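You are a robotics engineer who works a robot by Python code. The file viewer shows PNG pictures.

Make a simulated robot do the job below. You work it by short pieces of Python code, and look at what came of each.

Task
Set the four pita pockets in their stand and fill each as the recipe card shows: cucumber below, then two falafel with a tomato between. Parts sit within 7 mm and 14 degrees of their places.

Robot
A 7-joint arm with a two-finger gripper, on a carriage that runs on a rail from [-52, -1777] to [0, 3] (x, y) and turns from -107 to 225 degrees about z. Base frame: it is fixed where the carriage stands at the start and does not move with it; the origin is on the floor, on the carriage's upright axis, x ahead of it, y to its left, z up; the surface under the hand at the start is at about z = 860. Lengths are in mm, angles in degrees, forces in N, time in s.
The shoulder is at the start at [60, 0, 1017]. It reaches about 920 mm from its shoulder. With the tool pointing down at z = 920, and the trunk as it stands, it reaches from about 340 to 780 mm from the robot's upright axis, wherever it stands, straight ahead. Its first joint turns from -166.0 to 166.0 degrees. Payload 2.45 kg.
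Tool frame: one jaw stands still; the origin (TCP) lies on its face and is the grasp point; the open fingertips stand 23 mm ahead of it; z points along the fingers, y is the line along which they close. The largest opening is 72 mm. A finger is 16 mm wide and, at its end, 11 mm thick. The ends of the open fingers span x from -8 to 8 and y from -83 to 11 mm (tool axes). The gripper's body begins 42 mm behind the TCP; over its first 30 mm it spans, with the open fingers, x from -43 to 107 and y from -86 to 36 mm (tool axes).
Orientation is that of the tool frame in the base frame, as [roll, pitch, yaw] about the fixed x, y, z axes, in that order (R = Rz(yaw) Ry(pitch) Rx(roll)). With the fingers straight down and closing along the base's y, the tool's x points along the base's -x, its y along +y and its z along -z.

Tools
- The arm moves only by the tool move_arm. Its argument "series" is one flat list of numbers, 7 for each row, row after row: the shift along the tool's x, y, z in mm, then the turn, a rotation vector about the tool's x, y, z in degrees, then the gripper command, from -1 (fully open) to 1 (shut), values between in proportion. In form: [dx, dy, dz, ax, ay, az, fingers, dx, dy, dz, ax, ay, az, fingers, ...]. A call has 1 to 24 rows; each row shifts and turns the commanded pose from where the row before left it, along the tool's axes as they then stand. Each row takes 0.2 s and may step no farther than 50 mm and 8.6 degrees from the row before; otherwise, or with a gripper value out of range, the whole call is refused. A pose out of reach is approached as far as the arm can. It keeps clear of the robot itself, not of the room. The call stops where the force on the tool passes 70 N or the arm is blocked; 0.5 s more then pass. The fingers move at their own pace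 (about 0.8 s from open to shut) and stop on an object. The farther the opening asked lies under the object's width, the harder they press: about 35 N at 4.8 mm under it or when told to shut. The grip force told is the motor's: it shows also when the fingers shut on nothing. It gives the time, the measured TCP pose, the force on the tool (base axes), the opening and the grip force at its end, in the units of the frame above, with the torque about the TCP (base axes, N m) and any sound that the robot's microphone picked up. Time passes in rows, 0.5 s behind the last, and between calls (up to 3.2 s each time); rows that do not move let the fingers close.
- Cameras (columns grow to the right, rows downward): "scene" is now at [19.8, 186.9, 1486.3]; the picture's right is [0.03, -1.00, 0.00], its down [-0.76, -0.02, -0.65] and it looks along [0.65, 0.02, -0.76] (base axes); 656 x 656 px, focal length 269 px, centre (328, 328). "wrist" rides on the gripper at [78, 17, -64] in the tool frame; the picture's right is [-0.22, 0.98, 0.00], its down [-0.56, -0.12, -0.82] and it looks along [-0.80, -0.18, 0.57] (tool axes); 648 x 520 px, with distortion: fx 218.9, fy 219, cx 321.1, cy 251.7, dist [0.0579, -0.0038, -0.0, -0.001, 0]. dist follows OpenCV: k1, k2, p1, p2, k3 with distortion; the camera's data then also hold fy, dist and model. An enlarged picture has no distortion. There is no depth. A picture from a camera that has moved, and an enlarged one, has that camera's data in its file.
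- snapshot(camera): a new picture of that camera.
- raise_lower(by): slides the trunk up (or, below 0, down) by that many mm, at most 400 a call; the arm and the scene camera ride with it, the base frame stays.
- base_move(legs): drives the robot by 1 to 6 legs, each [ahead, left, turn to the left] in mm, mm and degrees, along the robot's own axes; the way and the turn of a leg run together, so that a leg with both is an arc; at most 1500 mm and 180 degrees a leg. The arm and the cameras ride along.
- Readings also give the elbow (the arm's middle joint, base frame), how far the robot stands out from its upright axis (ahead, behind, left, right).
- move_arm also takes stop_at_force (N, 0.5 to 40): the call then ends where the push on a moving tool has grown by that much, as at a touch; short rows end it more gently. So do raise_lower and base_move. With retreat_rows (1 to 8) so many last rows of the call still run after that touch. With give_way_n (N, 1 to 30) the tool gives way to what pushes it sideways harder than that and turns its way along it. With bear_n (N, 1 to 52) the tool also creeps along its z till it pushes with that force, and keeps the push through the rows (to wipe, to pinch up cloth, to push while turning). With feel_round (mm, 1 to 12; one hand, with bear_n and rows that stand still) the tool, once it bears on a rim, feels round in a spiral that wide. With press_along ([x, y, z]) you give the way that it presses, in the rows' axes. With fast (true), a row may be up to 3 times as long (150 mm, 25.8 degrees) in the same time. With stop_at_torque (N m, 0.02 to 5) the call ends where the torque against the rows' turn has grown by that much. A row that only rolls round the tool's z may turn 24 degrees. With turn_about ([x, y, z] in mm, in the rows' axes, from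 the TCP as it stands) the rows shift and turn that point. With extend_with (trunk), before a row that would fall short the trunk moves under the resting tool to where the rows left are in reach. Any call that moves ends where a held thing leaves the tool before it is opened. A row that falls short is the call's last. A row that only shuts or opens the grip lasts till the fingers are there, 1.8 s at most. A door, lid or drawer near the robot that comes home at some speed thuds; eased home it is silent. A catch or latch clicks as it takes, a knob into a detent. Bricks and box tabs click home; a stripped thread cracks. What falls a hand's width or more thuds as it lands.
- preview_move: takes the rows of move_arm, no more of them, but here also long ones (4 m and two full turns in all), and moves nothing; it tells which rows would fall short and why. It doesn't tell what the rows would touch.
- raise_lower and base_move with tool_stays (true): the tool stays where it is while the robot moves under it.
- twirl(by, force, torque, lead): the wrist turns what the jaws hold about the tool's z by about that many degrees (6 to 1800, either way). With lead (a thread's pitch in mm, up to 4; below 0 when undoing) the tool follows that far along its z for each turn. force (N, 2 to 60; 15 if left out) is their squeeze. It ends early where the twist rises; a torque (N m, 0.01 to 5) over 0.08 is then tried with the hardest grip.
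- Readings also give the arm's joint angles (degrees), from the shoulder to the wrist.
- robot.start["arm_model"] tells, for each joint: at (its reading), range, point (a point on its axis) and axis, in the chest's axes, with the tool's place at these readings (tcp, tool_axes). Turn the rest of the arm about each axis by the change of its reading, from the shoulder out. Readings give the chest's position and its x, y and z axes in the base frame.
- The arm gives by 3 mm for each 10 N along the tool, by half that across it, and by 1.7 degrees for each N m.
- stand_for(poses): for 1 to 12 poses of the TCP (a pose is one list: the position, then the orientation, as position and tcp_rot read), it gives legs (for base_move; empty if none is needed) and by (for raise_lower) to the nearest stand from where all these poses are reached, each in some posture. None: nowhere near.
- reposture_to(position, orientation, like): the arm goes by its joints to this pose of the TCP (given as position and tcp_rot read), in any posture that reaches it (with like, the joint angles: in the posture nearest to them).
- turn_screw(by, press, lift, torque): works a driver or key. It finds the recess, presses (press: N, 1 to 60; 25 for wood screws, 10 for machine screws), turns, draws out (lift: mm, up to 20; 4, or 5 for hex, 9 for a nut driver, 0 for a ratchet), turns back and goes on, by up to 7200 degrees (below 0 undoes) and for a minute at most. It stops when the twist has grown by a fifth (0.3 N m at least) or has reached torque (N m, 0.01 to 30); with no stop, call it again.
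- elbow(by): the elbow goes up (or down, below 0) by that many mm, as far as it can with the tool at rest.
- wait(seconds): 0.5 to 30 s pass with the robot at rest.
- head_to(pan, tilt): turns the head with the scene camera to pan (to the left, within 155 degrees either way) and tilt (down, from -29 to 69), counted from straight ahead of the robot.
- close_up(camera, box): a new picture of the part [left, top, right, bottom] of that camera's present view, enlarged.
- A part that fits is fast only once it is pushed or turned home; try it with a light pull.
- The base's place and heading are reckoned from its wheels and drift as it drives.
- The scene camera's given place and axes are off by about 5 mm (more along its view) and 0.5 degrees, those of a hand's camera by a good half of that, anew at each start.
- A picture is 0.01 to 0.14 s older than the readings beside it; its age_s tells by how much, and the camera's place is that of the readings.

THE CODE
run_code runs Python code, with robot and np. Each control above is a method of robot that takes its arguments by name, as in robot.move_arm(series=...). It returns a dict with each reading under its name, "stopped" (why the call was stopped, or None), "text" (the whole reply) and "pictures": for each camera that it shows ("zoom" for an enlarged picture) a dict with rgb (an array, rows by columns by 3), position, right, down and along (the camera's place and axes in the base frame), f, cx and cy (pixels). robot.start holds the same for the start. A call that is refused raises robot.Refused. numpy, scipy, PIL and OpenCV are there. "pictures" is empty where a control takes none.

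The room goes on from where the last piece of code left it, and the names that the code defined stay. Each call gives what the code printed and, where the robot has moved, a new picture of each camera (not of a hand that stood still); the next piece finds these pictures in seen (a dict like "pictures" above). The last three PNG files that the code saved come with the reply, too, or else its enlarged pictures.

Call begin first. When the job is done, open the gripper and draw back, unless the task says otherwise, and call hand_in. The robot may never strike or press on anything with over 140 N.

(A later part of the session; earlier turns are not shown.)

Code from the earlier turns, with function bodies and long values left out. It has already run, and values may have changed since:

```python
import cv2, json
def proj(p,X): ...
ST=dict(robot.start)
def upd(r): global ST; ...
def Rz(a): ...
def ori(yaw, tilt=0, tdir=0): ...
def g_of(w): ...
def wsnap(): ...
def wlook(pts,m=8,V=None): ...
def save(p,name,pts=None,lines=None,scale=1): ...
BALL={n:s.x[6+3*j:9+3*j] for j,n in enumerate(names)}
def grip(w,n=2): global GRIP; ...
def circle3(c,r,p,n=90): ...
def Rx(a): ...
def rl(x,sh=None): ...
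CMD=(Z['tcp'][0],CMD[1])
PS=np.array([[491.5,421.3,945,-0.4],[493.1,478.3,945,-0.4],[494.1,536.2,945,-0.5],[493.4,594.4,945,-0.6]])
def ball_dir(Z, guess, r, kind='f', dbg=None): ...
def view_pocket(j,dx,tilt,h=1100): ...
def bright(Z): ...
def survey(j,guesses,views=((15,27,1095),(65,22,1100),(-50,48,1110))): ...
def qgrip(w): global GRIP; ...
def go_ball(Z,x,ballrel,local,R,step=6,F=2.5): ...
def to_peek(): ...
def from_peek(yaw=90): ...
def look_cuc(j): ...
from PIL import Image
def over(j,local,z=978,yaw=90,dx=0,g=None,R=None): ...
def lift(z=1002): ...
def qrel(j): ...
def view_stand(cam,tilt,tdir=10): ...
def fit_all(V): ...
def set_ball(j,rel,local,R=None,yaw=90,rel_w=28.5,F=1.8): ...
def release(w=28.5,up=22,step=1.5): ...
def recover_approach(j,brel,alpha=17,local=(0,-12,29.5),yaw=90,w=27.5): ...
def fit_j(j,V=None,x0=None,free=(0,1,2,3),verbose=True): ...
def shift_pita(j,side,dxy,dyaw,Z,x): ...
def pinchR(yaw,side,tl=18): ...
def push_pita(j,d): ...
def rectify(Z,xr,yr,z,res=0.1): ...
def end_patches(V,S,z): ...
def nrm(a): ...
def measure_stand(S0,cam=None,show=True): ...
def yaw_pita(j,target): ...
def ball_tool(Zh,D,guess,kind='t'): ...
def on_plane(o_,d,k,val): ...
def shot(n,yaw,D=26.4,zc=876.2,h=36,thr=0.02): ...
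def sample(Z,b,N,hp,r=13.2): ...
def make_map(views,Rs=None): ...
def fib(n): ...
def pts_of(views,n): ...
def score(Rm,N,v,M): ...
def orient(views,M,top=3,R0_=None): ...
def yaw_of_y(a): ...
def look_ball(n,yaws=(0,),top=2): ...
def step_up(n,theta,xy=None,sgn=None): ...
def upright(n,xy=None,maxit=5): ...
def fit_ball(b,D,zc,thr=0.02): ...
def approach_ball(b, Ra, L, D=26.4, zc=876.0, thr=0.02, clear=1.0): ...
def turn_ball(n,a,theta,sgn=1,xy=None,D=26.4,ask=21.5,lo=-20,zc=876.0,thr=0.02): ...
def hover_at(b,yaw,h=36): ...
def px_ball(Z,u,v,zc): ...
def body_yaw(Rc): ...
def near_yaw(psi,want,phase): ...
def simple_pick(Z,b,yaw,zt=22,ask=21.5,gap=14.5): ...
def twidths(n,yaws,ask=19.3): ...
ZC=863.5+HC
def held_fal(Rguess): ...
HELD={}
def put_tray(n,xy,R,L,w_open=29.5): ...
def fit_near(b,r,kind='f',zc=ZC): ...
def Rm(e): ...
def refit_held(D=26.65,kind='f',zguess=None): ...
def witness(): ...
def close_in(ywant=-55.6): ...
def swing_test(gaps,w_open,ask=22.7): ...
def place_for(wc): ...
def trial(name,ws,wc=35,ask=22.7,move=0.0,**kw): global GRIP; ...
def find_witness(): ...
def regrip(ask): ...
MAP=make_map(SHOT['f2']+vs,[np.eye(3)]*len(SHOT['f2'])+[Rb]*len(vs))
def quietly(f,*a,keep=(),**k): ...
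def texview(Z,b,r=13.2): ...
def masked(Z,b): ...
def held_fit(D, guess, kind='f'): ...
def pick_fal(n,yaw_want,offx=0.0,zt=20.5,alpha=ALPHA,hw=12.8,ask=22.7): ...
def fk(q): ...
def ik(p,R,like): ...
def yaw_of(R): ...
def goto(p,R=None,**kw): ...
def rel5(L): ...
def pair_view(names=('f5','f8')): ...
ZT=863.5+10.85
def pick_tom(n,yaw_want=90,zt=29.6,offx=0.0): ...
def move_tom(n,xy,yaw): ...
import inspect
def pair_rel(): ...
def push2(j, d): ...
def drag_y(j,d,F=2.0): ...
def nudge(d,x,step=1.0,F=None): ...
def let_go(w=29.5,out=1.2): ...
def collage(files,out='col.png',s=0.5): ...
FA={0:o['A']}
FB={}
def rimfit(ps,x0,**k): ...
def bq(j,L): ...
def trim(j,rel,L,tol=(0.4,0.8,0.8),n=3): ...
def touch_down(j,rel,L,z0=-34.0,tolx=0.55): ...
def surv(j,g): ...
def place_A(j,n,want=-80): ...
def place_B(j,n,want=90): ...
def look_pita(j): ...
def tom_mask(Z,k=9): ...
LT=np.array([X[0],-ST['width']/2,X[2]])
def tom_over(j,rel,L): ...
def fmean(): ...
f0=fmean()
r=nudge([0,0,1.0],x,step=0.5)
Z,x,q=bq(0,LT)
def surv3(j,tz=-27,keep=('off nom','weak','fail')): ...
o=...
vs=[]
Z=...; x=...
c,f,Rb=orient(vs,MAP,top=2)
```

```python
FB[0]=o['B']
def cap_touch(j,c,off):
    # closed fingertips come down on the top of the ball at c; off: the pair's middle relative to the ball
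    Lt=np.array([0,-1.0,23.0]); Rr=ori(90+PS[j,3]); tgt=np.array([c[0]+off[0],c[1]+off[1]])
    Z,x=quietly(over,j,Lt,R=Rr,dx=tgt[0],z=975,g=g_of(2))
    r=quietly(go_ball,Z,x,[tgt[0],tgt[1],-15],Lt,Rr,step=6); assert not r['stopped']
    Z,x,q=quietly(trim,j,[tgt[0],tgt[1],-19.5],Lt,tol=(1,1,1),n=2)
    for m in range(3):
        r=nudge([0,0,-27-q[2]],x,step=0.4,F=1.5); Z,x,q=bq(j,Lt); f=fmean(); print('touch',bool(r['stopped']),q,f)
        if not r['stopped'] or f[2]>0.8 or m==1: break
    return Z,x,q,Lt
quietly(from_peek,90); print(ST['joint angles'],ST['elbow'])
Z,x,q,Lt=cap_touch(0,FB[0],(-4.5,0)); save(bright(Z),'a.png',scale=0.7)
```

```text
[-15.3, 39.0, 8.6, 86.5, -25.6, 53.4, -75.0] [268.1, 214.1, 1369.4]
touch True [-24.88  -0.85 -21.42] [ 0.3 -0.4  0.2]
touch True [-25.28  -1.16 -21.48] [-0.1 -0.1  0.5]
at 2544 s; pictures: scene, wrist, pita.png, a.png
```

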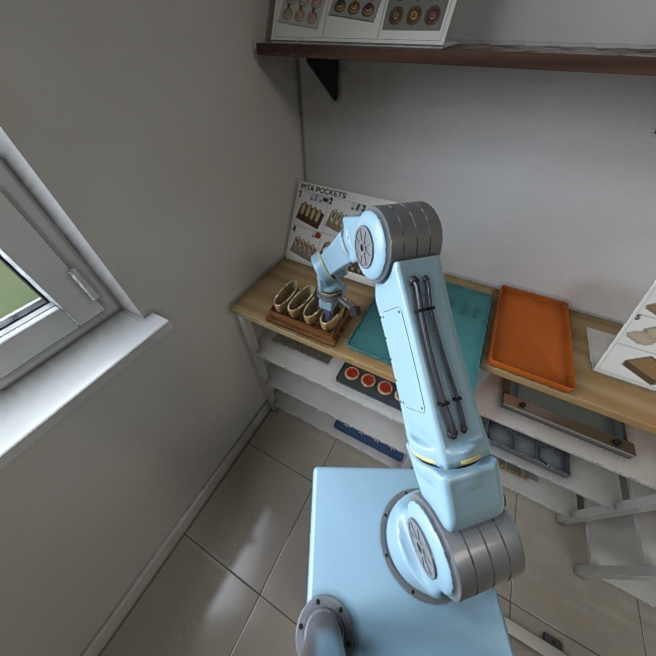

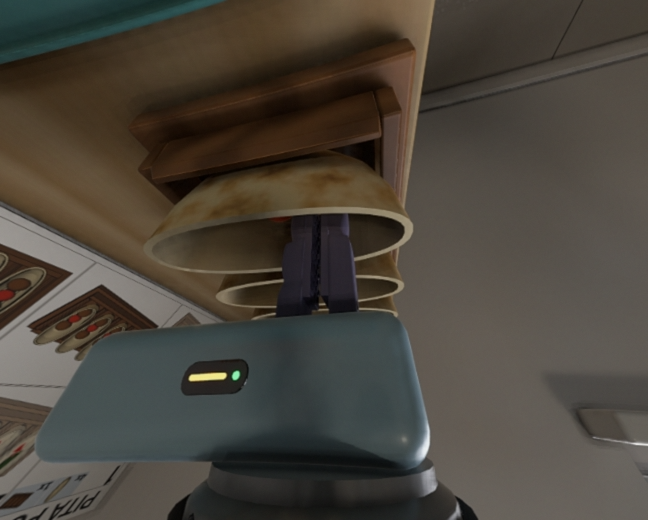

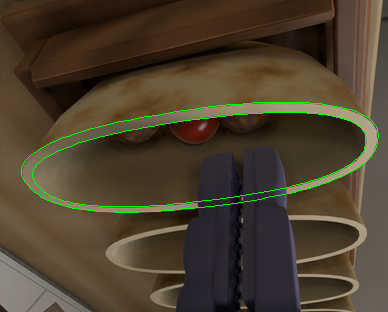

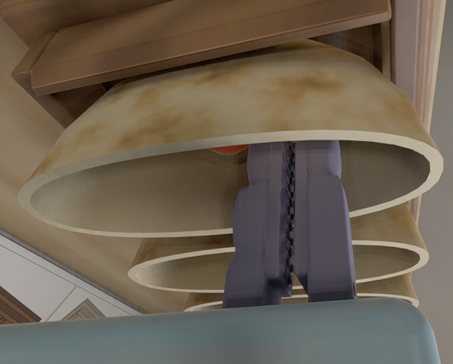

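```python
def cap_drag(j,x,Lt,d,pre=0.35):
    Z,x,q0=bq(j,Lt); nudge([0,0,-pre],x,step=0.2)
    nudge([d[0],d[1],0],x,step=0.2); f=fmean(); Z,x,q1=bq(j,Lt); print('drag',q1-q0,f)
    nudge([0,0,2.5],x,step=0.25); nudge([0,0,8],x,step=3); quietly(lift)
cap_drag(0,x,Lt,(-0.8,0))
quietly(to_peek)
o=quietly(survey,0,{'A':((33,0,-42),13.2,'f'),'B':((-21.3,-0.9,-37.4),13.2,'f'),'T':((3.7,4.8,-37.3),11.5,'t')},keep=('off nom','weak','fail'))
collage(['v0.png','v1.png','v2.png'],s=0.6)
for k in range(2): Image.new('RGB',(8,8)).save('z%d.png'%k)
```

```text
drag [-0.91 -0.39  0.1 ] [-0.7 -0.2 -0.6]
A [ 33.16   0.26 -42.18] [0.4, 0.4, 0.2] off nominal 9.9
B [-20.98  -1.09 -37.42] [0.2, 0.1, 0.0] off nominal 5.9
T [  3.3    4.65 -37.46] [0.2, 0.1, 0.2] off nominal 5.7
at 2557 s; pictures: scene, wrist, col.png, z0.png, z1.png
```

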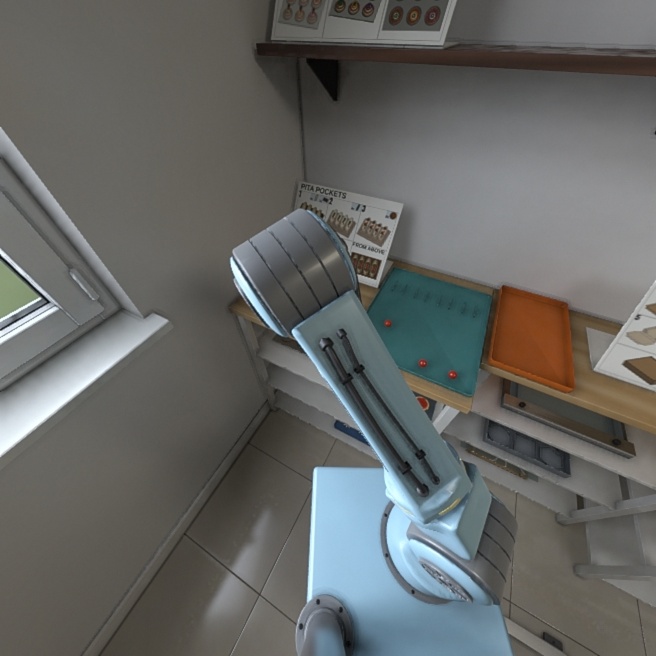

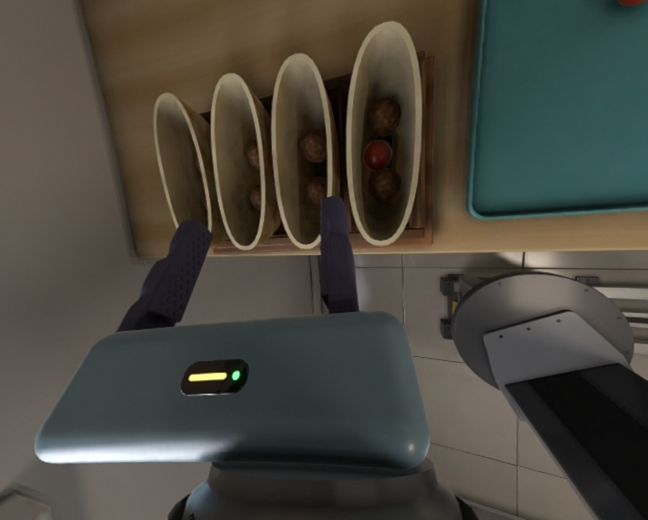

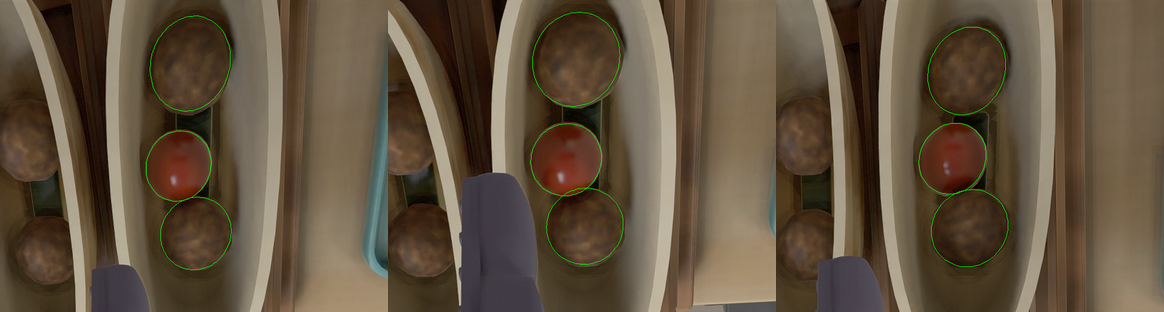

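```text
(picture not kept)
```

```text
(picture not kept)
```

```python
def ortho(Z,x,z,xr=(-50,50),yr=(-20,20),s=10,gain=None):
    xs=np.arange(xr[0],xr[1],1/s); ys=np.arange(yr[1],yr[0],-1/s); X_,Y_=np.meshgrid(xs,ys)
    P=x[:3]+np.stack([X_.ravel(),Y_.ravel(),np.full(X_.size,z)],1)@Rz(x[3]).T; uv=proj(Z,P).astype(np.float32)
    im=cv2.remap(Z['rgb'],uv[:,0].reshape(X_.shape),uv[:,1].reshape(X_.shape),cv2.INTER_CUBIC).astype(np.float32)
    im=np.clip(255*(im/(gain or np.percentile(im,99)))**0.7,0,255).astype(np.uint8).copy()
    for v in range(int(np.ceil(xr[0])),int(xr[1])):
        u=int((v-xr[0])*s); cv2.line(im,(u,0),(u,10 if v%5==0 else 4),(255,255,0),1)
        if v%5==0: cv2.putText(im,str(v),(u-8,22),cv2.FONT_HERSHEY_PLAIN,0.9,(255,255,0),1)
    for v in (-23,23):
        u=int((v-xr[0])*s)
        for w_ in range(0,im.shape[0],12): cv2.line(im,(u,w_),(u,w_+3),(0,255,255),1)
    return im
ims=[]
for dx,tl,h in ((-50,48,1110),(-75,55,1100)):
    Z,x=quietly(view_pocket,0,dx,tl,h); V=wsnap(); Zc=wlook(circle3(x[:3]+[18,0,-48.7],18,V),2,V); ims.append(ortho(Zc,x,-48.7,xr=(0,36),yr=(-13,13),s=14))
Image.fromarray(np.concatenate(ims,1)).save('a.png')
```

```text
at 2558 s; pictures: scene, wrist, a.png
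```

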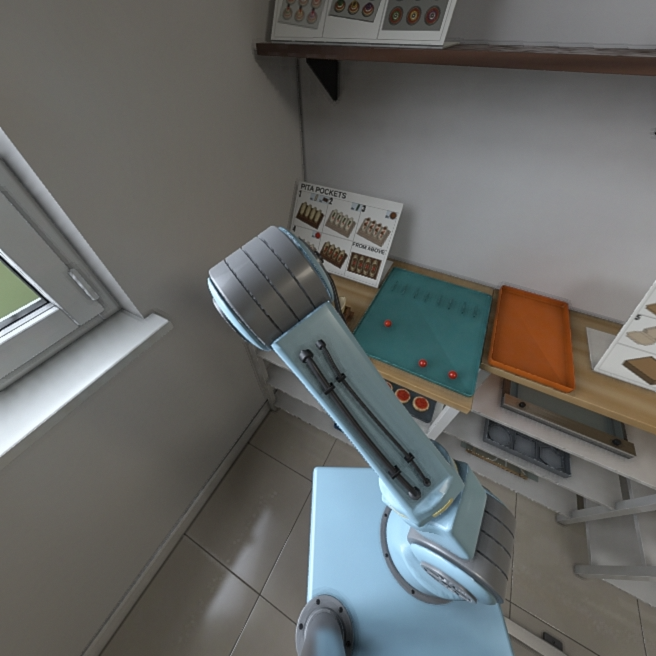

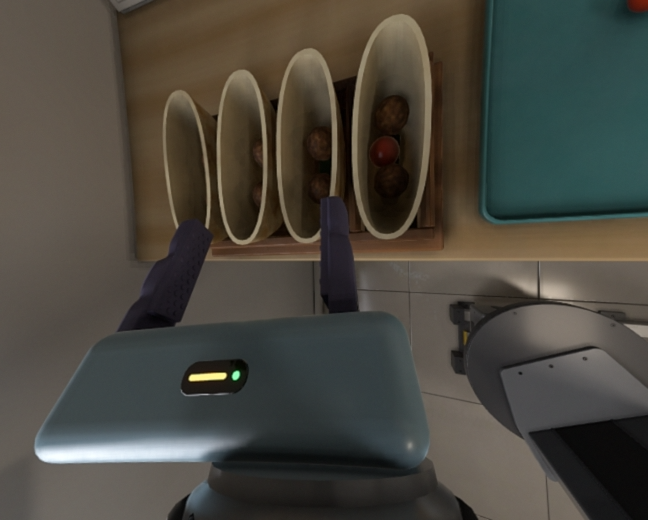

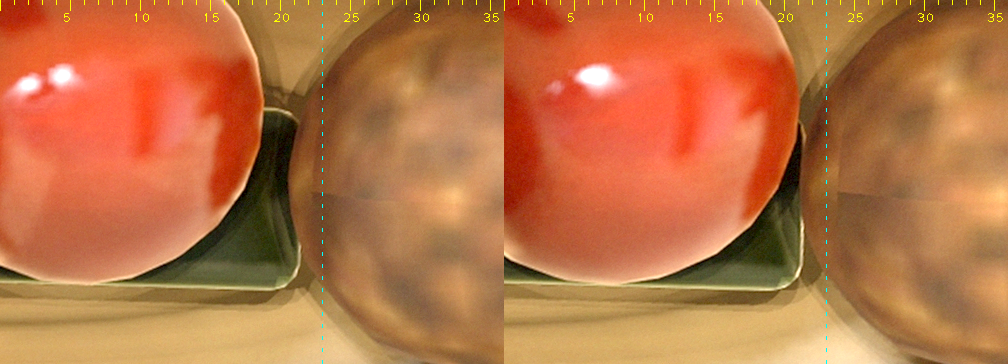

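```python
FB[0]=o['B']; TT={0:o['T']}
def cap_touch(j,c,off,z1=-19.5,z2=-28):
    Lt=np.array([0,-1.0,23.0]); Rr=ori(90+PS[j,3]); tgt=np.array([c[0]+off[0],c[1]+off[1]])
    Z,x=quietly(over,j,Lt,R=Rr,dx=tgt[0],z=975,g=g_of(2))
    r=quietly(go_ball,Z,x,[tgt[0],tgt[1],-15],Lt,Rr,step=6); assert not r['stopped']
    Z,x,q=quietly(trim,j,[tgt[0],tgt[1],z1],Lt,tol=(1,1,1),n=2)
    for m in range(3):
        r=nudge([0,0,z2-q[2]],x,step=0.4,F=1.5); Z,x,q=bq(j,Lt); f=fmean(); print('touch',bool(r['stopped']),q,f)
        if not r['stopped'] or f[2]>0.8 or m==1: break
    return Z,x,q,Lt
quietly(from_peek,90)
Z,x,q,Lt=cap_touch(0,TT[0],(1.0,-1.0),z1=-21)
cap_drag(0,x,Lt,(7,-1.5),pre=0.6)
quietly(to_peek)
o=quietly(survey,0,{'A':((33,0,-42),13.2,'f'),'B':((-21.0,-0.9,-37.4),13.2,'f'),'T':((7,4,-37.3),11.5,'t')},keep=('off nom','weak','fail'))
def col3():
    collage(['v0.png','v1.png','v2.png'],s=0.6)
    for k in range(2): Image.new('RGB',(8,8)).save('z%d.png'%k)
col3()
```

```text
touch True [  4.47   3.74 -24.89] [ 0.1 -1.7  0.4]
touch True [  4.49   3.76 -24.92] [0.8 0.2 0.7]
drag [ 8.04 -2.64  0.29] [-0.2  0.   3. ]
A [ 34.17   0.22 -45.84] [0.5, 0.3, 0.2] off nominal 13.3
B [-20.83  -1.09 -37.74] [0.2, 0.2, 0.1] off nominal 6.2
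T [  8.79   2.73 -36.98] [0.2, 0.1, 0.1] off nominal 9.2
at 2593 s; pictures: scene, wrist, col.png, z0.png, z1.png
```

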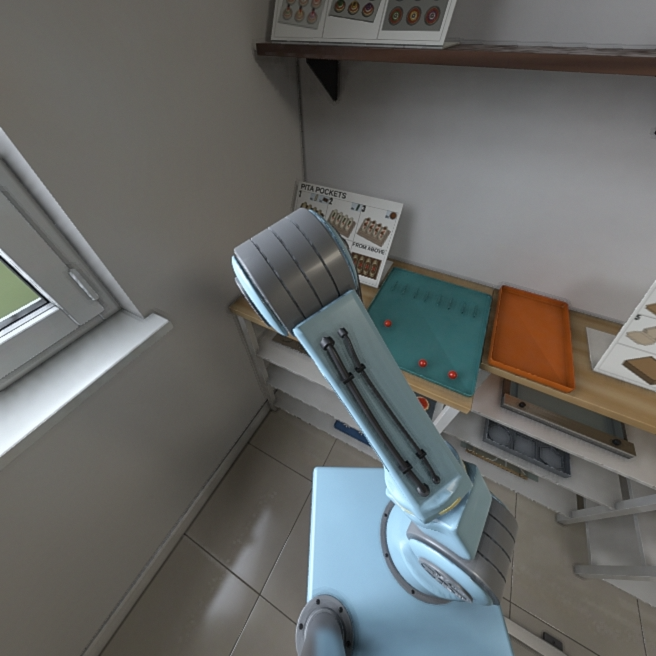

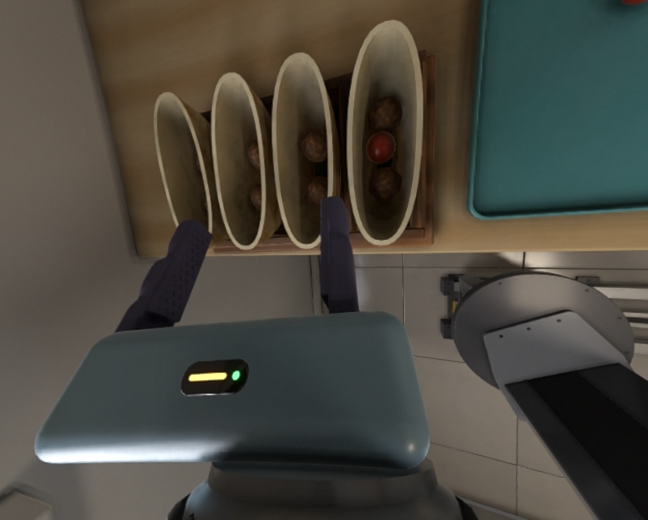

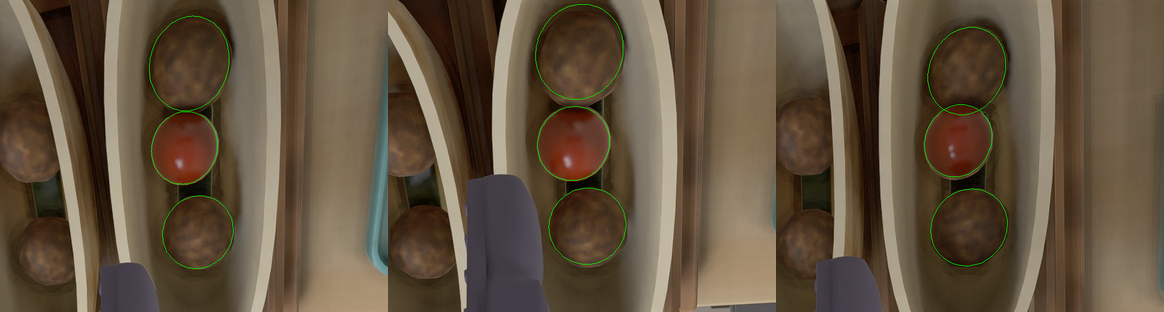

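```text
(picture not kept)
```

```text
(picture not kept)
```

```python
def regrip(j,c,Rr,L,w_open,ask,clear=1.3,F=2.0):
    ax=Rz(PS[j,3]).T@Rr[:,2]; side=Rz(PS[j,3]).T@Rr[:,1]; c=np.array(c,float); c1=c+side*clear
    p,Rc_=CMD
    Z,x=quietly(over,j,L,R=Rr,dx=(c1-ax*45)[0],z=985,g=g_of(w_open))
    r=quietly(go_ball,Z,x,c1-ax*22,L,Rr,step=6); assert not r['stopped']
    Z,x,q=quietly(trim,j,c1-ax*13,L,tol=(0.5,0.9,1.0),n=3); print('pre',q)
    r=nudge(c1-ax*5-q,x,step=1.2,F=F); Z,x,q=bq(j,L); print('mid',bool(r['stopped']),q,r['wrist_force'])
    if not r['stopped']:
        r=nudge(c+side*0.6-q,x,step=0.7,F=F); Z,x,q=bq(j,L); print('in',bool(r['stopped']),q,r['wrist_force'])
    return Z,x,q
j=0; Rr=ori(90+PS[j,3])@Rx(15); L=np.array([0.0,-12.45,26.0])
quietly(from_peek,90)
Z,x,q=regrip(0,(-20.8,-1.1,-36.1),Rr,L,29.5,22.2)
assert q[2]<-35
r=grip(22.2); assert r['grasp_force']>5
nudge(-Rz(x[3]).T@Rr[:,2]*12,x,step=2); print(ST['width'],ST['grasp_force']); nudge(-Rz(x[3]).T@Rr[:,2]*25,x,step=6); quietly(lift)
quietly(goto,[560,250,1002],Rr,gain=0.15,quiet=True); quietly(goto,[600,170,950],Rr,gain=0.15,quiet=True)
Zh,o_,d,X,qq=held_fit(26.65,L); print(X,qq,ST['width'],ST['grasp_force']); save(bright(Zh),'h.png',scale=0.6)
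```

```text
!! weak (138, 0.22432877910100285)
!! stopped in trim [-0.9, -0.2, 0.3]
pre [-25.05  -2.02 -22.45]
mid False [-22.87  -1.42 -32.47] [0.8, 0.5, 0.7]
in False [-21.41  -0.9  -35.39] [-0.3, 0.2, 1.8]
grip ask 22.2 -> 23.8 gf 16.0 F [-0.1, 0.4, 3.7] None
23.8 15.7
[  0.29 -12.2   27.13] 0.010251550266791441 23.8 16.0
at 2614 s; pictures: scene, wrist, pita.png, h.png
```

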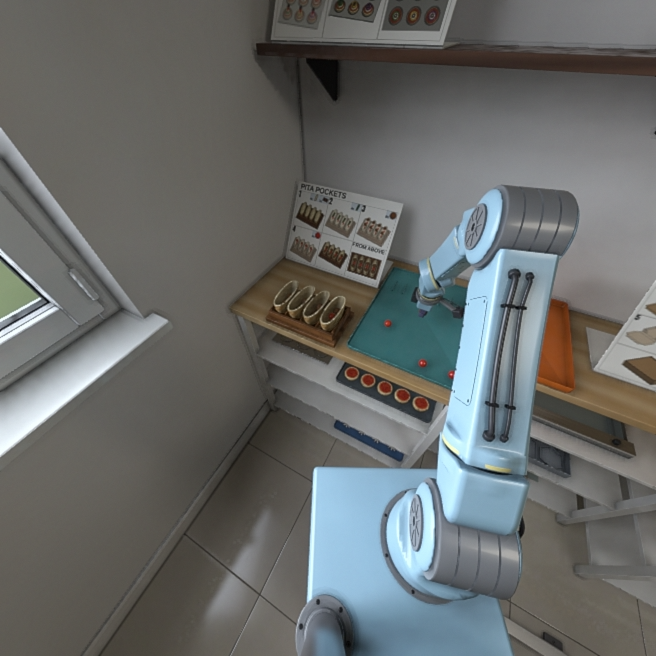

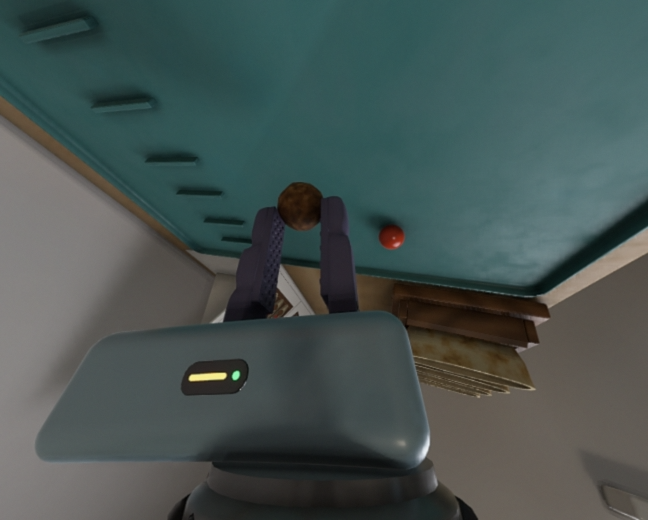

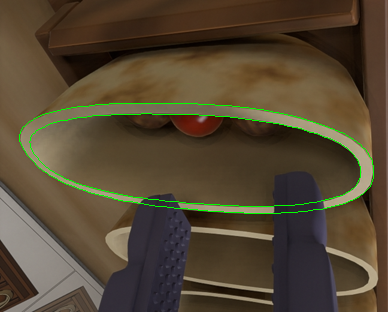

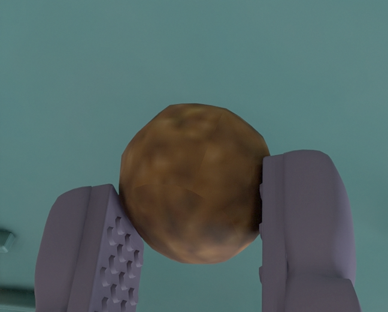

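```python
quietly(put_tray,'f3',(600,170),Rr,np.array([0.3,-12.2,27.1]),w_open=29)
p,Rc_=CMD; quietly(goto,[p[0],p[1],1005],Rc_,step=25,gain=0.15,quiet=True); quietly(goto,[510,350,1005],ori(90),gain=0.15,quiet=True)
Z,x,q,Lt=cap_touch(0,(8.8,2.7),(3.0,-1.0),z1=-21)
Z,x,q0=bq(0,Lt); nudge([0,0,-0.6],x,step=0.2); nudge([-22,-3,0],x,step=0.6); f=fmean(); Z,x,q1=bq(0,Lt); print('drag',q1-q0,f)
nudge([0,0,2.5],x,step=0.25); nudge([0,0,8],x,step=3); quietly(lift); quietly(to_peek)
o=quietly(survey,0,{'A':((33,0,-42),13.2,'f'),'T':((-5,1,-37.3),11.5,'t')},keep=('off nom','weak','fail','cucumber')); col3()
```

```text
touch True [ 10.91   2.13 -24.96] [ 0.1 -0.1 -0.1]
touch True [ 10.92   2.14 -24.99] [-0.1  1.7 -0.3]
drag [-23.15  -4.24  -0.23] [-0.9  0.   3.8]
   cucumber (array([-0.03, 20.23]), array([-5.53,  5.68]))
   cucumber (array([ 1.35, 18.32]), array([-5.7 ,  5.76]))
   weak T 2 (30, np.float64(11.6), 0.47)
   cucumber (array([ 1.88, 20.6 ]), array([-5.42,  4.16]))
A [ 34.1    0.11 -42.25] [0.1, 0.3, 0.3] off nominal 10.6
T [ -8.23  -0.41 -23.05] [2.6, 1.8, 1.8] off nominal 16.0
at 2656 s; pictures: scene, wrist, col.png, z0.png, z1.png
```

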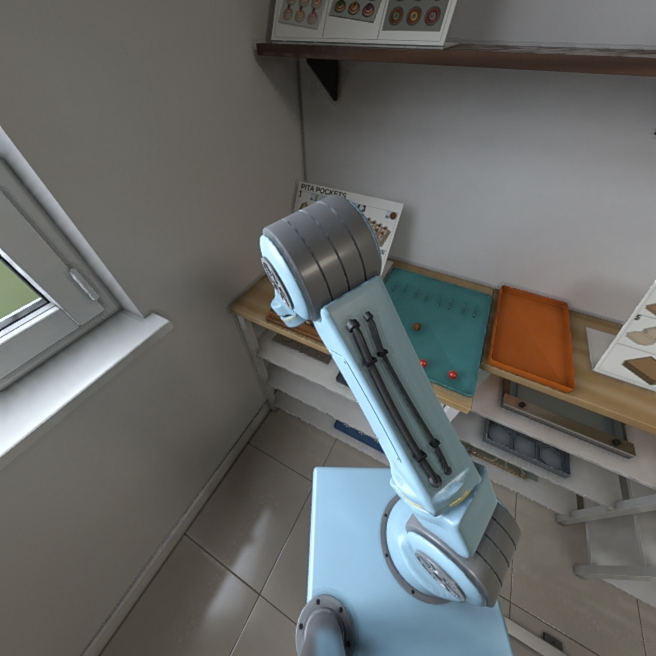

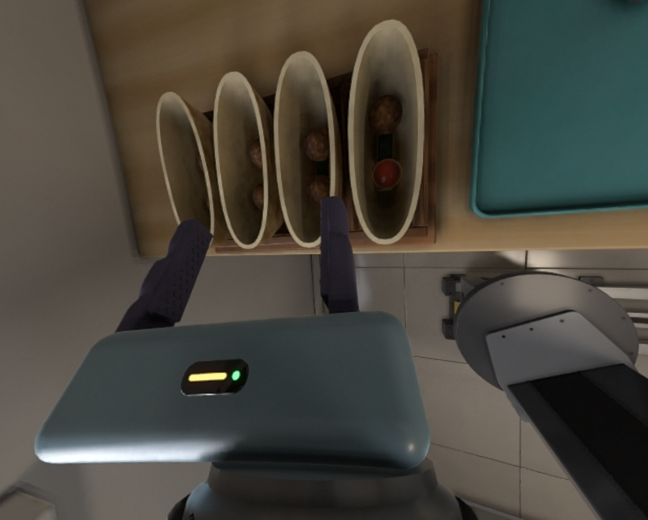

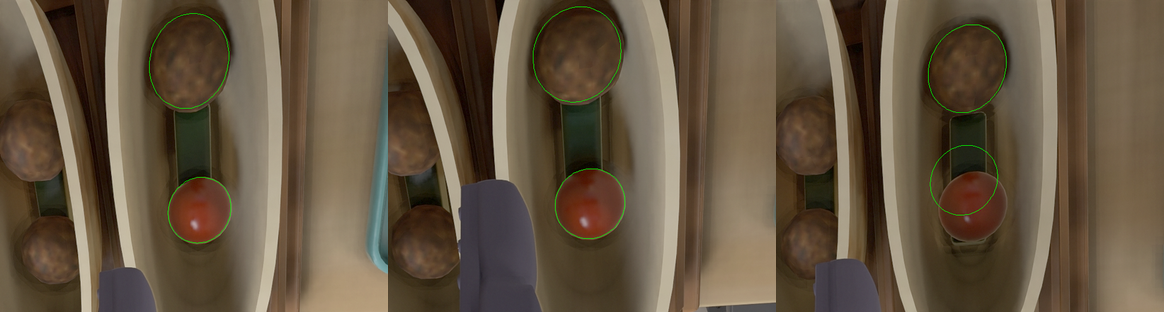

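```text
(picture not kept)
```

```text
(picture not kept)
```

```python
def ball_views(j,c,views):
    out=[]
    for dx,tl,h in views:
        Z,x=quietly(view_pocket,j,dx,tl,h); V=wsnap(); b=x[:3]+Rz(x[3])@np.array(c,float)
        Zs=[wlook(circle3(b,18,V),2,V) for k in range(3)]; Zb=dict(Zs[0]); Zb['rgb']=np.mean([z['rgb'] for z in Zs],0).astype(np.float32); out.append((Zb,x))
    return out
def facing(Z,b,half=18,s=12):
    o=np.array(Z['position']); v=b-o; v/=np.linalg.norm(v); e1=np.cross([0,1,0],-v); e1/=np.linalg.norm(e1); e2=np.cross(-v,e1)
    a=np.arange(-half,half,1/s); U,W=np.meshgrid(a,-a); uv=proj(Z,b+U.reshape(-1,1)*e1+W.reshape(-1,1)*e2).astype(np.float32)
    return cv2.remap(Z['rgb'].astype(np.float32),uv[:,0].reshape(U.shape),uv[:,1].reshape(U.shape),cv2.INTER_CUBIC),e1,e2
VA=ball_views(0,(33,0,-40),((33,25,1085),(90,18,1085),(-35,42,1085)))
ims=[]
for Z,x in VA:
    im,e1,e2=facing(Z,x[:3]+Rz(x[3])@np.array([33,0,-40.]),s=11); im=np.clip(255*(im/np.percentile(im,99.5))**0.8,0,255).astype(np.uint8).copy(); cv2.circle(im,(198,198),int(13.35*11),(0,255,0),1); ims.append(im)
Image.fromarray(np.concatenate(ims,1)).save('a.png')
for k in range(2): Image.new('RGB',(8,8)).save('z%d.png'%k)
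```

```text
code232:14: RuntimeWarning: invalid value encountered in power
  im,e1,e2=facing(Z,x[:3]+Rz(x[3])@np.array([33,0,-40.]),s=11); im=np.clip(255*(im/np.percentile(im,99.5))**0.8,0,255).astype(np.uint8).copy(); cv2.circle(im,(198,198),int(13.35*11),(0,255,0),1); ims.append(im)
code232:14: RuntimeWarning: invalid value encountered in cast
  im,e1,e2=facing(Z,x[:3]+Rz(x[3])@np.array([33,0,-40.]),s=11); im=np.clip(255*(im/np.percentile(im,99.5))**0.8,0,255).astype(np.uint8).copy(); cv2.circle(im,(198,198),int(13.35*11),(0,255,0),1); ims.append(im)
at 2660 s; pictures: scene, wrist, a.png, z0.png, z1.png
```

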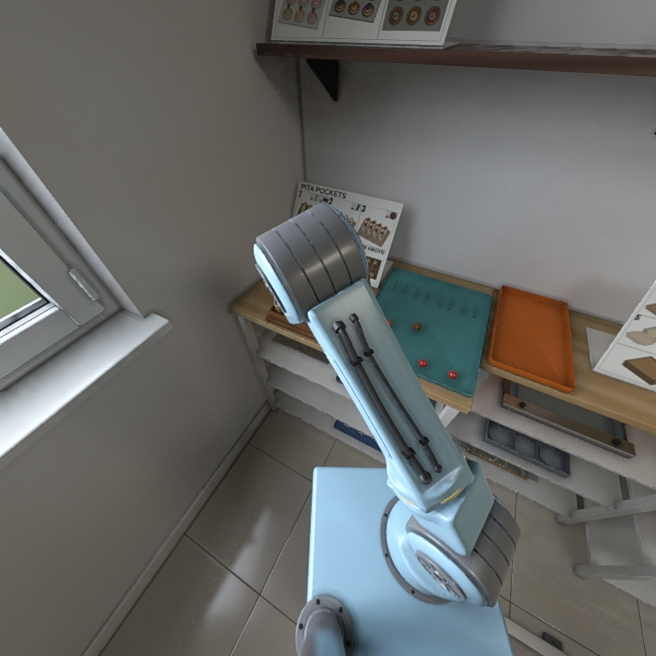

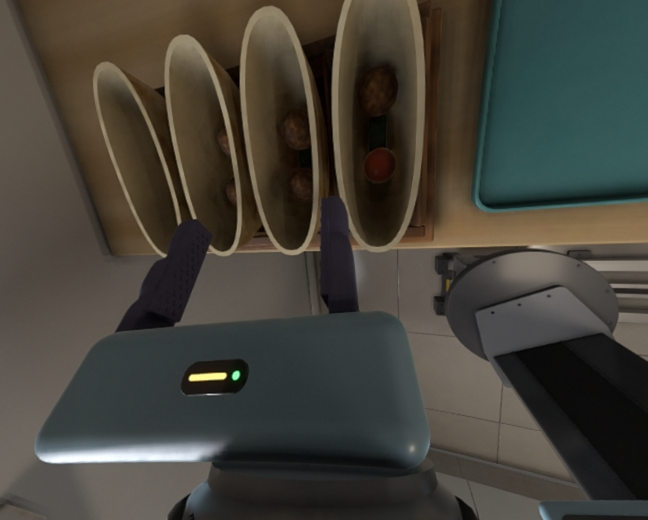

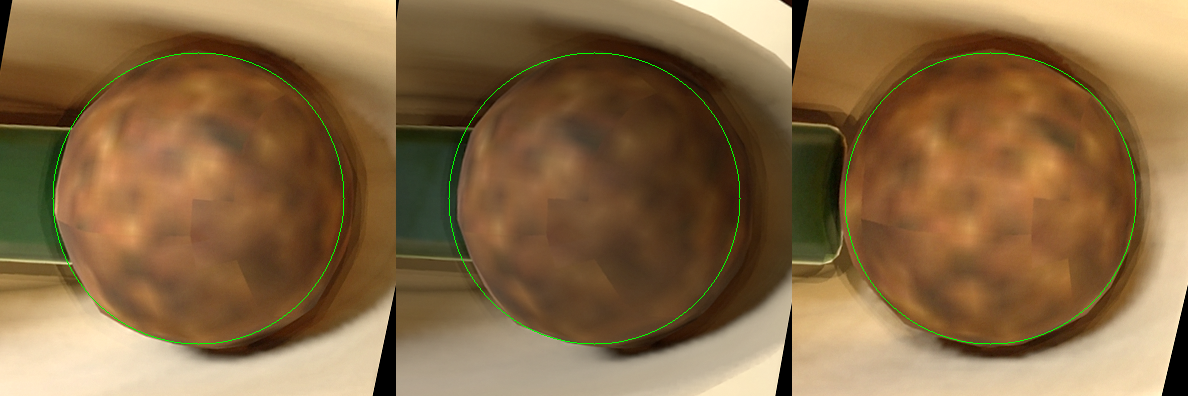

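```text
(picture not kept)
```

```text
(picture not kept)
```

```python
o=quietly(survey,0,{'T':((-11,-1,-37.3),11.5,'t')},keep=('off nom','weak','fail'))
quietly(from_peek,90); j=0; Rr=ori(90+PS[j,3]); L=np.array([0,-11.2,21.0])
Z,x,q=regrip(0,(o['T'][0],o['T'][1],-37.6),Rr,L,28.5,19.3,clear=2.0)
assert q[2]<-36
r=grip(19.3); assert r['grasp_force']>4
nudge([0,0,12],x,step=2); print(ST['width'],ST['grasp_force']); nudge([0,0,25],x,step=6); quietly(lift)
quietly(goto,[520,300,1002],Rr,gain=0.15,quiet=True)
quietly(put_tray,'t1',(480,290),Rr,np.array([0,-r['width']/2,21+ZC-ZT]),w_open=30); BALL['t1'][2]=ZT
for k in range(3): Image.new('RGB',(8,8)).save('z%d.png'%k)
```

```text
T [-13.1   -1.26 -39.02] [0.1, 0.1, 0.1] off nominal 13.3
pre [-15.44  -0.34 -24.41]
mid False [-15.06  -2.14 -32.54] [-0.9, 0.3, -0.4]
in False [-14.14  -0.78 -37.26] [-0.9, -0.5, -0.9]
grip ask 19.3 -> 21.9 gf 22.3 F [-0.2, 0.5, -0.6] None
21.9 22.4
at 2695 s; pictures: scene, wrist, z0.png, z1.png, z2.png
```

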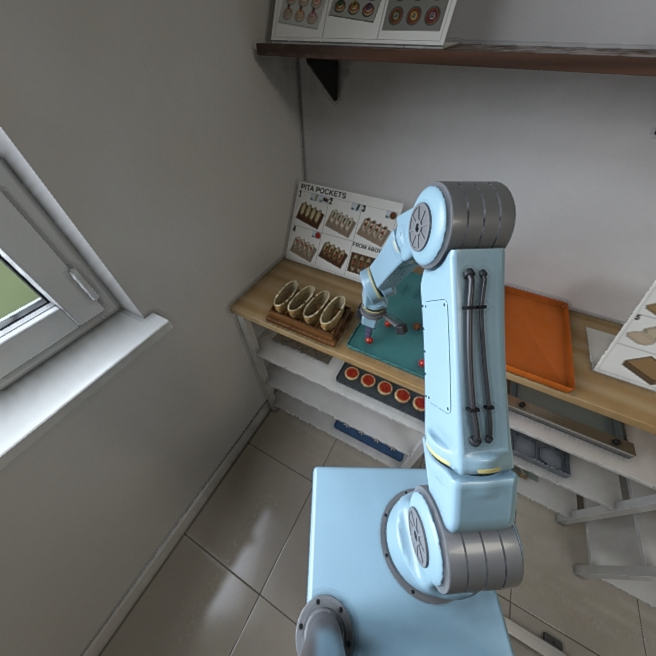

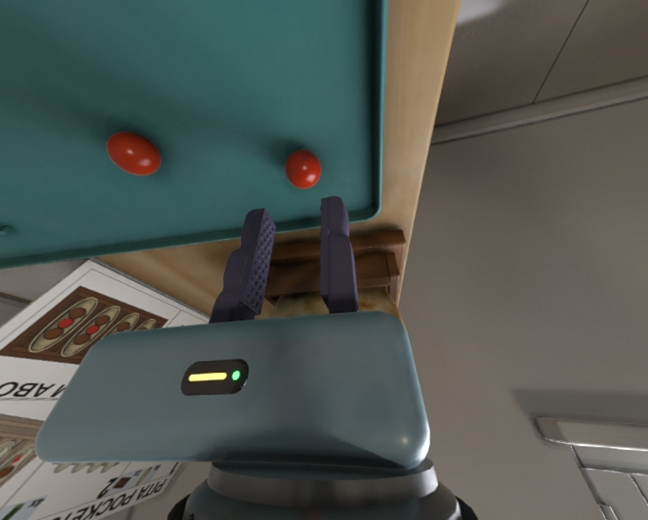

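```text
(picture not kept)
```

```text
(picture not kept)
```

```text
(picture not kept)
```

```python
L=quietly(pick_fal,'f3',90,offx=0.0,zt=26.3,alpha=7,hw=12.5,ask=22.2,keep=('HELD','corr')); LH=np.array([L[0],-HELD['w']/2-0.1,L[2]])
for k in range(2): Image.new('RGB',(8,8)).save('z%d.png'%k)
```

```text
   corr 0.83 overlap 1.00 pole [0.01 0.01 1.  ] tilt 1 yaw 99
HELD f3 w 24.9 gf 18.2 L [ -0.25 -12.65  25.91] z est [25.7 26.1] q 0.04 corr 0.58 lean x,y [ 0.5 -3. ] corner off -0.5
at 2705 s; pictures: scene, wrist, h.png, z0.png, z1.png
```

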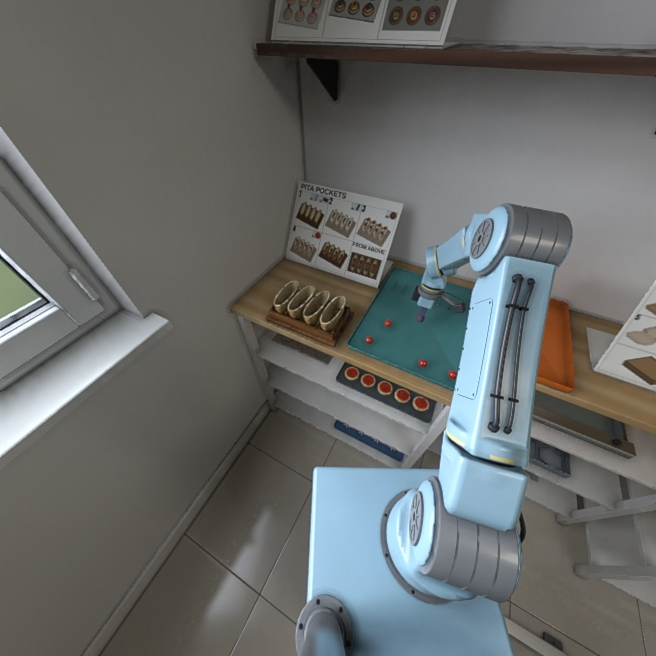

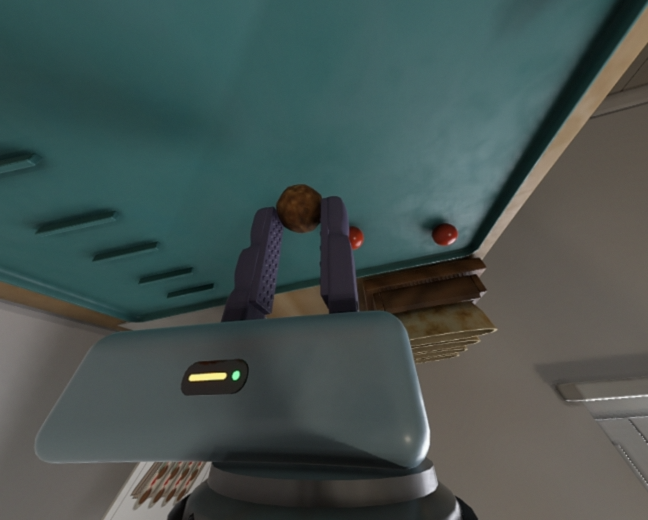

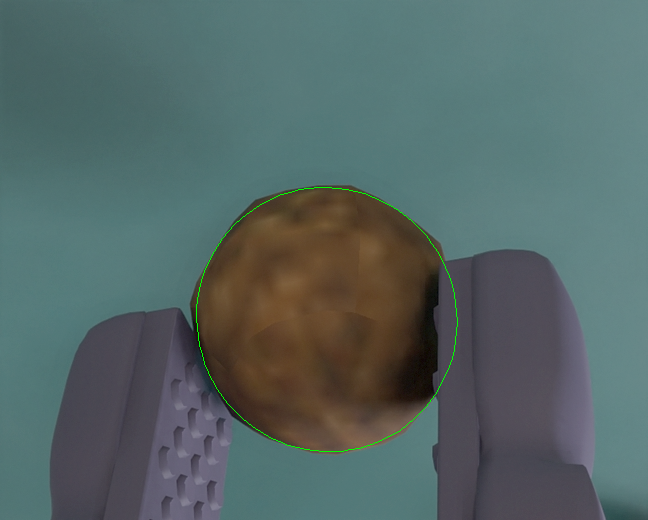

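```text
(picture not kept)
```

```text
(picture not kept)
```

```python
def wedge_in(j,sg,L,Rr,xt=31.4,zt=-37.7,y=0.0):
    p,Rc_=CMD
    if p[1]<380:
        quietly(goto,[p[0],p[1],1005],Rc_,step=25,gain=0.15,quiet=True); quietly(goto,[510,350,1005],Rr,gain=0.15,quiet=True)
    Z,x=quietly(over,j,L,R=Rr,dx=sg*20,z=982)
    r=quietly(go_ball,Z,x,[sg*23,y,-20],L,Rr,step=6); assert not r['stopped']
    Z,x,q=bq(j,L); r=nudge(np.array([sg*26,y,-29])-q,x,step=2.5,F=2.5); assert not r['stopped']
    Z,x,q=trim(j,[sg*(xt-3),y,zt+4.5],L,tol=(0.5,0.4,0.6),n=4)
    r=nudge(np.array([sg*(xt-1.2),y,zt+1.4])-q,x,step=0.7,F=2.0); Z,x,q=bq(j,L); print('near',bool(r['stopped']),q,x[:4])
    r=nudge((np.array([sg*xt,y,zt])-q)*[1,0.6,1],x,step=0.4,F=1.6); Z,x,q=bq(j,L); print('seat',bool(r['stopped']),q,x[:4],fmean())
    return Z,x,q
j=0; Rr=ori(90+PS[j,3]-HELD['cy'])@Rx(-17)
Z,x,q=wedge_in(0,-1,LH,Rr); print(ST['joint angles'],ST['width'],ST['grasp_force'])
save(bright(Z),'a.png',lines=rl(x))
for k in range(2): Image.new('RGB',(8,8)).save('z%d.png'%k)
```

```text
at [-26.61  -0.43 -29.82]
  at [-28.49   0.18 -32.42]
  at [-29.13  -0.39 -32.93]
  at [-28.93   0.76 -32.63]
  at [-28.36  -0.02 -33.8 ]
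near False [-29.34  -0.66 -36.58] [489.19 421.14 944.91  -2.24]
seat True [-30.09  -0.36 -36.84] [489.4  420.94 944.88  -2.38] [ 0.  -0.4  0.1]
[-9.3, 51.5, 11.7, 82.3, -16.3, 69.9, -67.8] 24.9 18.6
at 2719 s; pictures: scene, wrist, a.png, z0.png, z1.png
```

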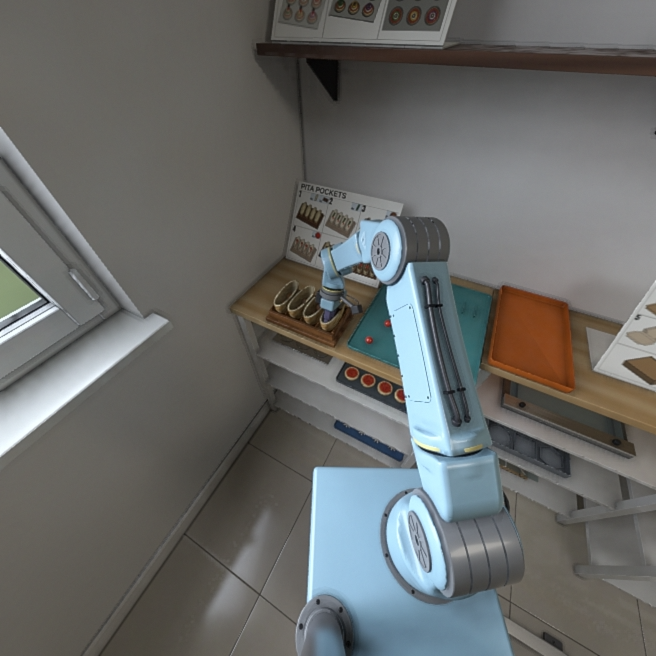

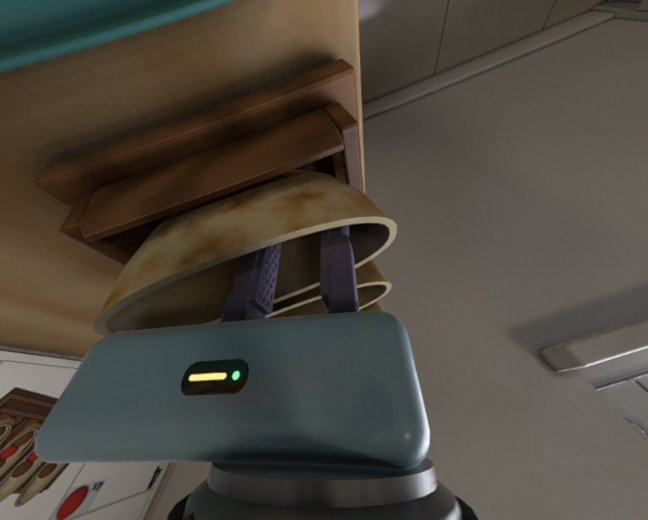

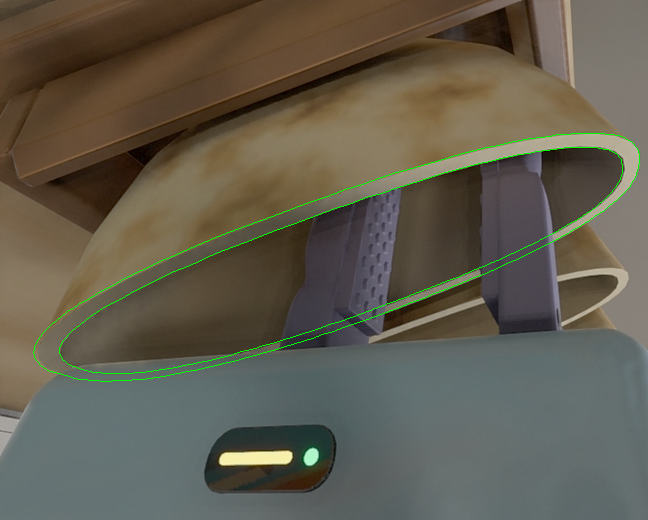

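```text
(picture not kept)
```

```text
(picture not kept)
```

```python
r=nudge([-1.0,0.15,-0.5],x,step=0.3,F=1.8); Z,x,q=bq(0,LH); print(bool(r['stopped']),q,x[:4],fmean(),Z['tcp'][0])
x6=_rimfit([Z],x[:4],free=range(6),rng=(2,1.2,0.8))
for k in range(3): Image.new('RGB',(8,8)).save('z%d.png'%k)
```

```text
False [-31.11  -0.9  -36.92] [488.31 420.79 944.91  -2.43] [0.3 0.3 0.1] [452.8  420.96 936.44]
rim [487.51 421.37 944.53  -3.69  -0.81   0.43] n 172 mad 0.07
at 2721 s; pictures: scene, wrist, z0.png, z1.png, z2.png
```

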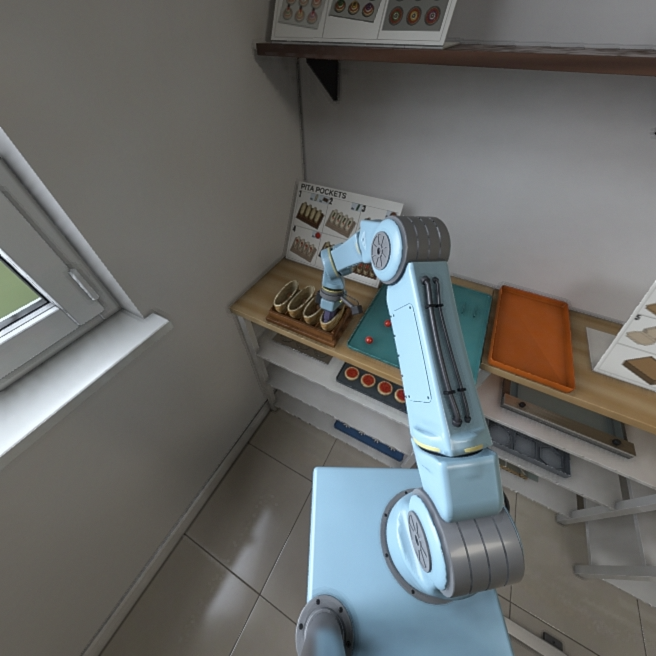

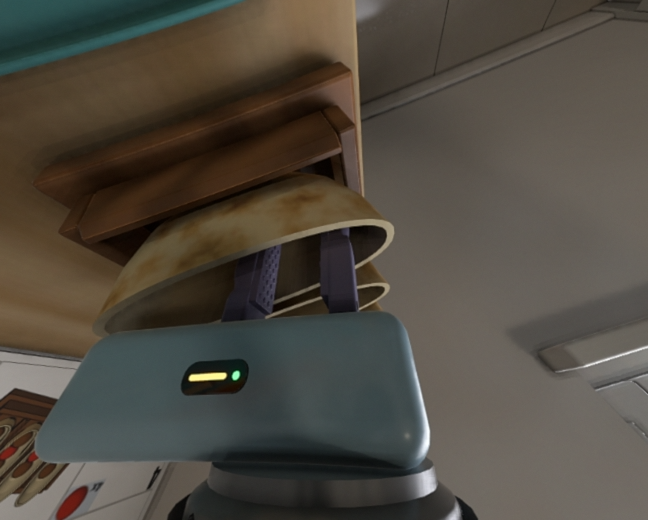

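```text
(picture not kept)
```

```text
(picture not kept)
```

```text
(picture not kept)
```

```python
qgrip(29); print(fmean())
nudge(-Rz(x[3]).T@Rr[:,2]*5,x,step=0.5); nudge(-Rz(x[3]).T@Rr[:,2]*28,x,step=4); quietly(lift); quietly(to_peek)
def show_ball(VB,c,s=11,fn='a.png'):
    ims=[]
    for Z,x in VB:
        im,e1,e2=facing(Z,x[:3]+Rz(x[3])@np.array(c,float),s=s); im=np.clip(255*(np.clip(im,0,None)/np.percentile(im,99.5))**0.8,0,255).astype(np.uint8).copy(); cv2.circle(im,(18*s,18*s),int(13.25*s),(0,255,0),1); ims.append(im)
    Image.fromarray(np.concatenate(ims,1)).save(fn)
VB=ball_views(0,(-32,0,-40),((-32,40,1085),(35,22,1085),(-80,55,1085)))
show_ball(VB,(-32,0,-40))
for k in range(2): Image.new('RGB',(8,8)).save('z%d.png'%k)
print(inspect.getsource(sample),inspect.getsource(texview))
```

```text
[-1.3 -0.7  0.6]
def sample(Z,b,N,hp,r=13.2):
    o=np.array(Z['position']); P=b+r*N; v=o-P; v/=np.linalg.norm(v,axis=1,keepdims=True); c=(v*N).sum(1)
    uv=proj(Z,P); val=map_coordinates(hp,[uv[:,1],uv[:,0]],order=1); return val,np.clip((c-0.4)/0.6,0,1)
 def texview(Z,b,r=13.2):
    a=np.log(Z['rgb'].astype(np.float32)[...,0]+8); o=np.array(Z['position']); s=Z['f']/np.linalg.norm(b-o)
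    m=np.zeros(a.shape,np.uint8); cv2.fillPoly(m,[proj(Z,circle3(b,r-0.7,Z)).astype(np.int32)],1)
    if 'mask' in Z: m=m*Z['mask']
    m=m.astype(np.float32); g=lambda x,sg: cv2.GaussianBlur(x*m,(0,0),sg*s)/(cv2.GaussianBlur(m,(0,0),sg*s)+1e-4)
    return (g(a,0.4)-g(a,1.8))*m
at 2735 s; pictures: scene, wrist, a.png, z0.png, z1.png
```

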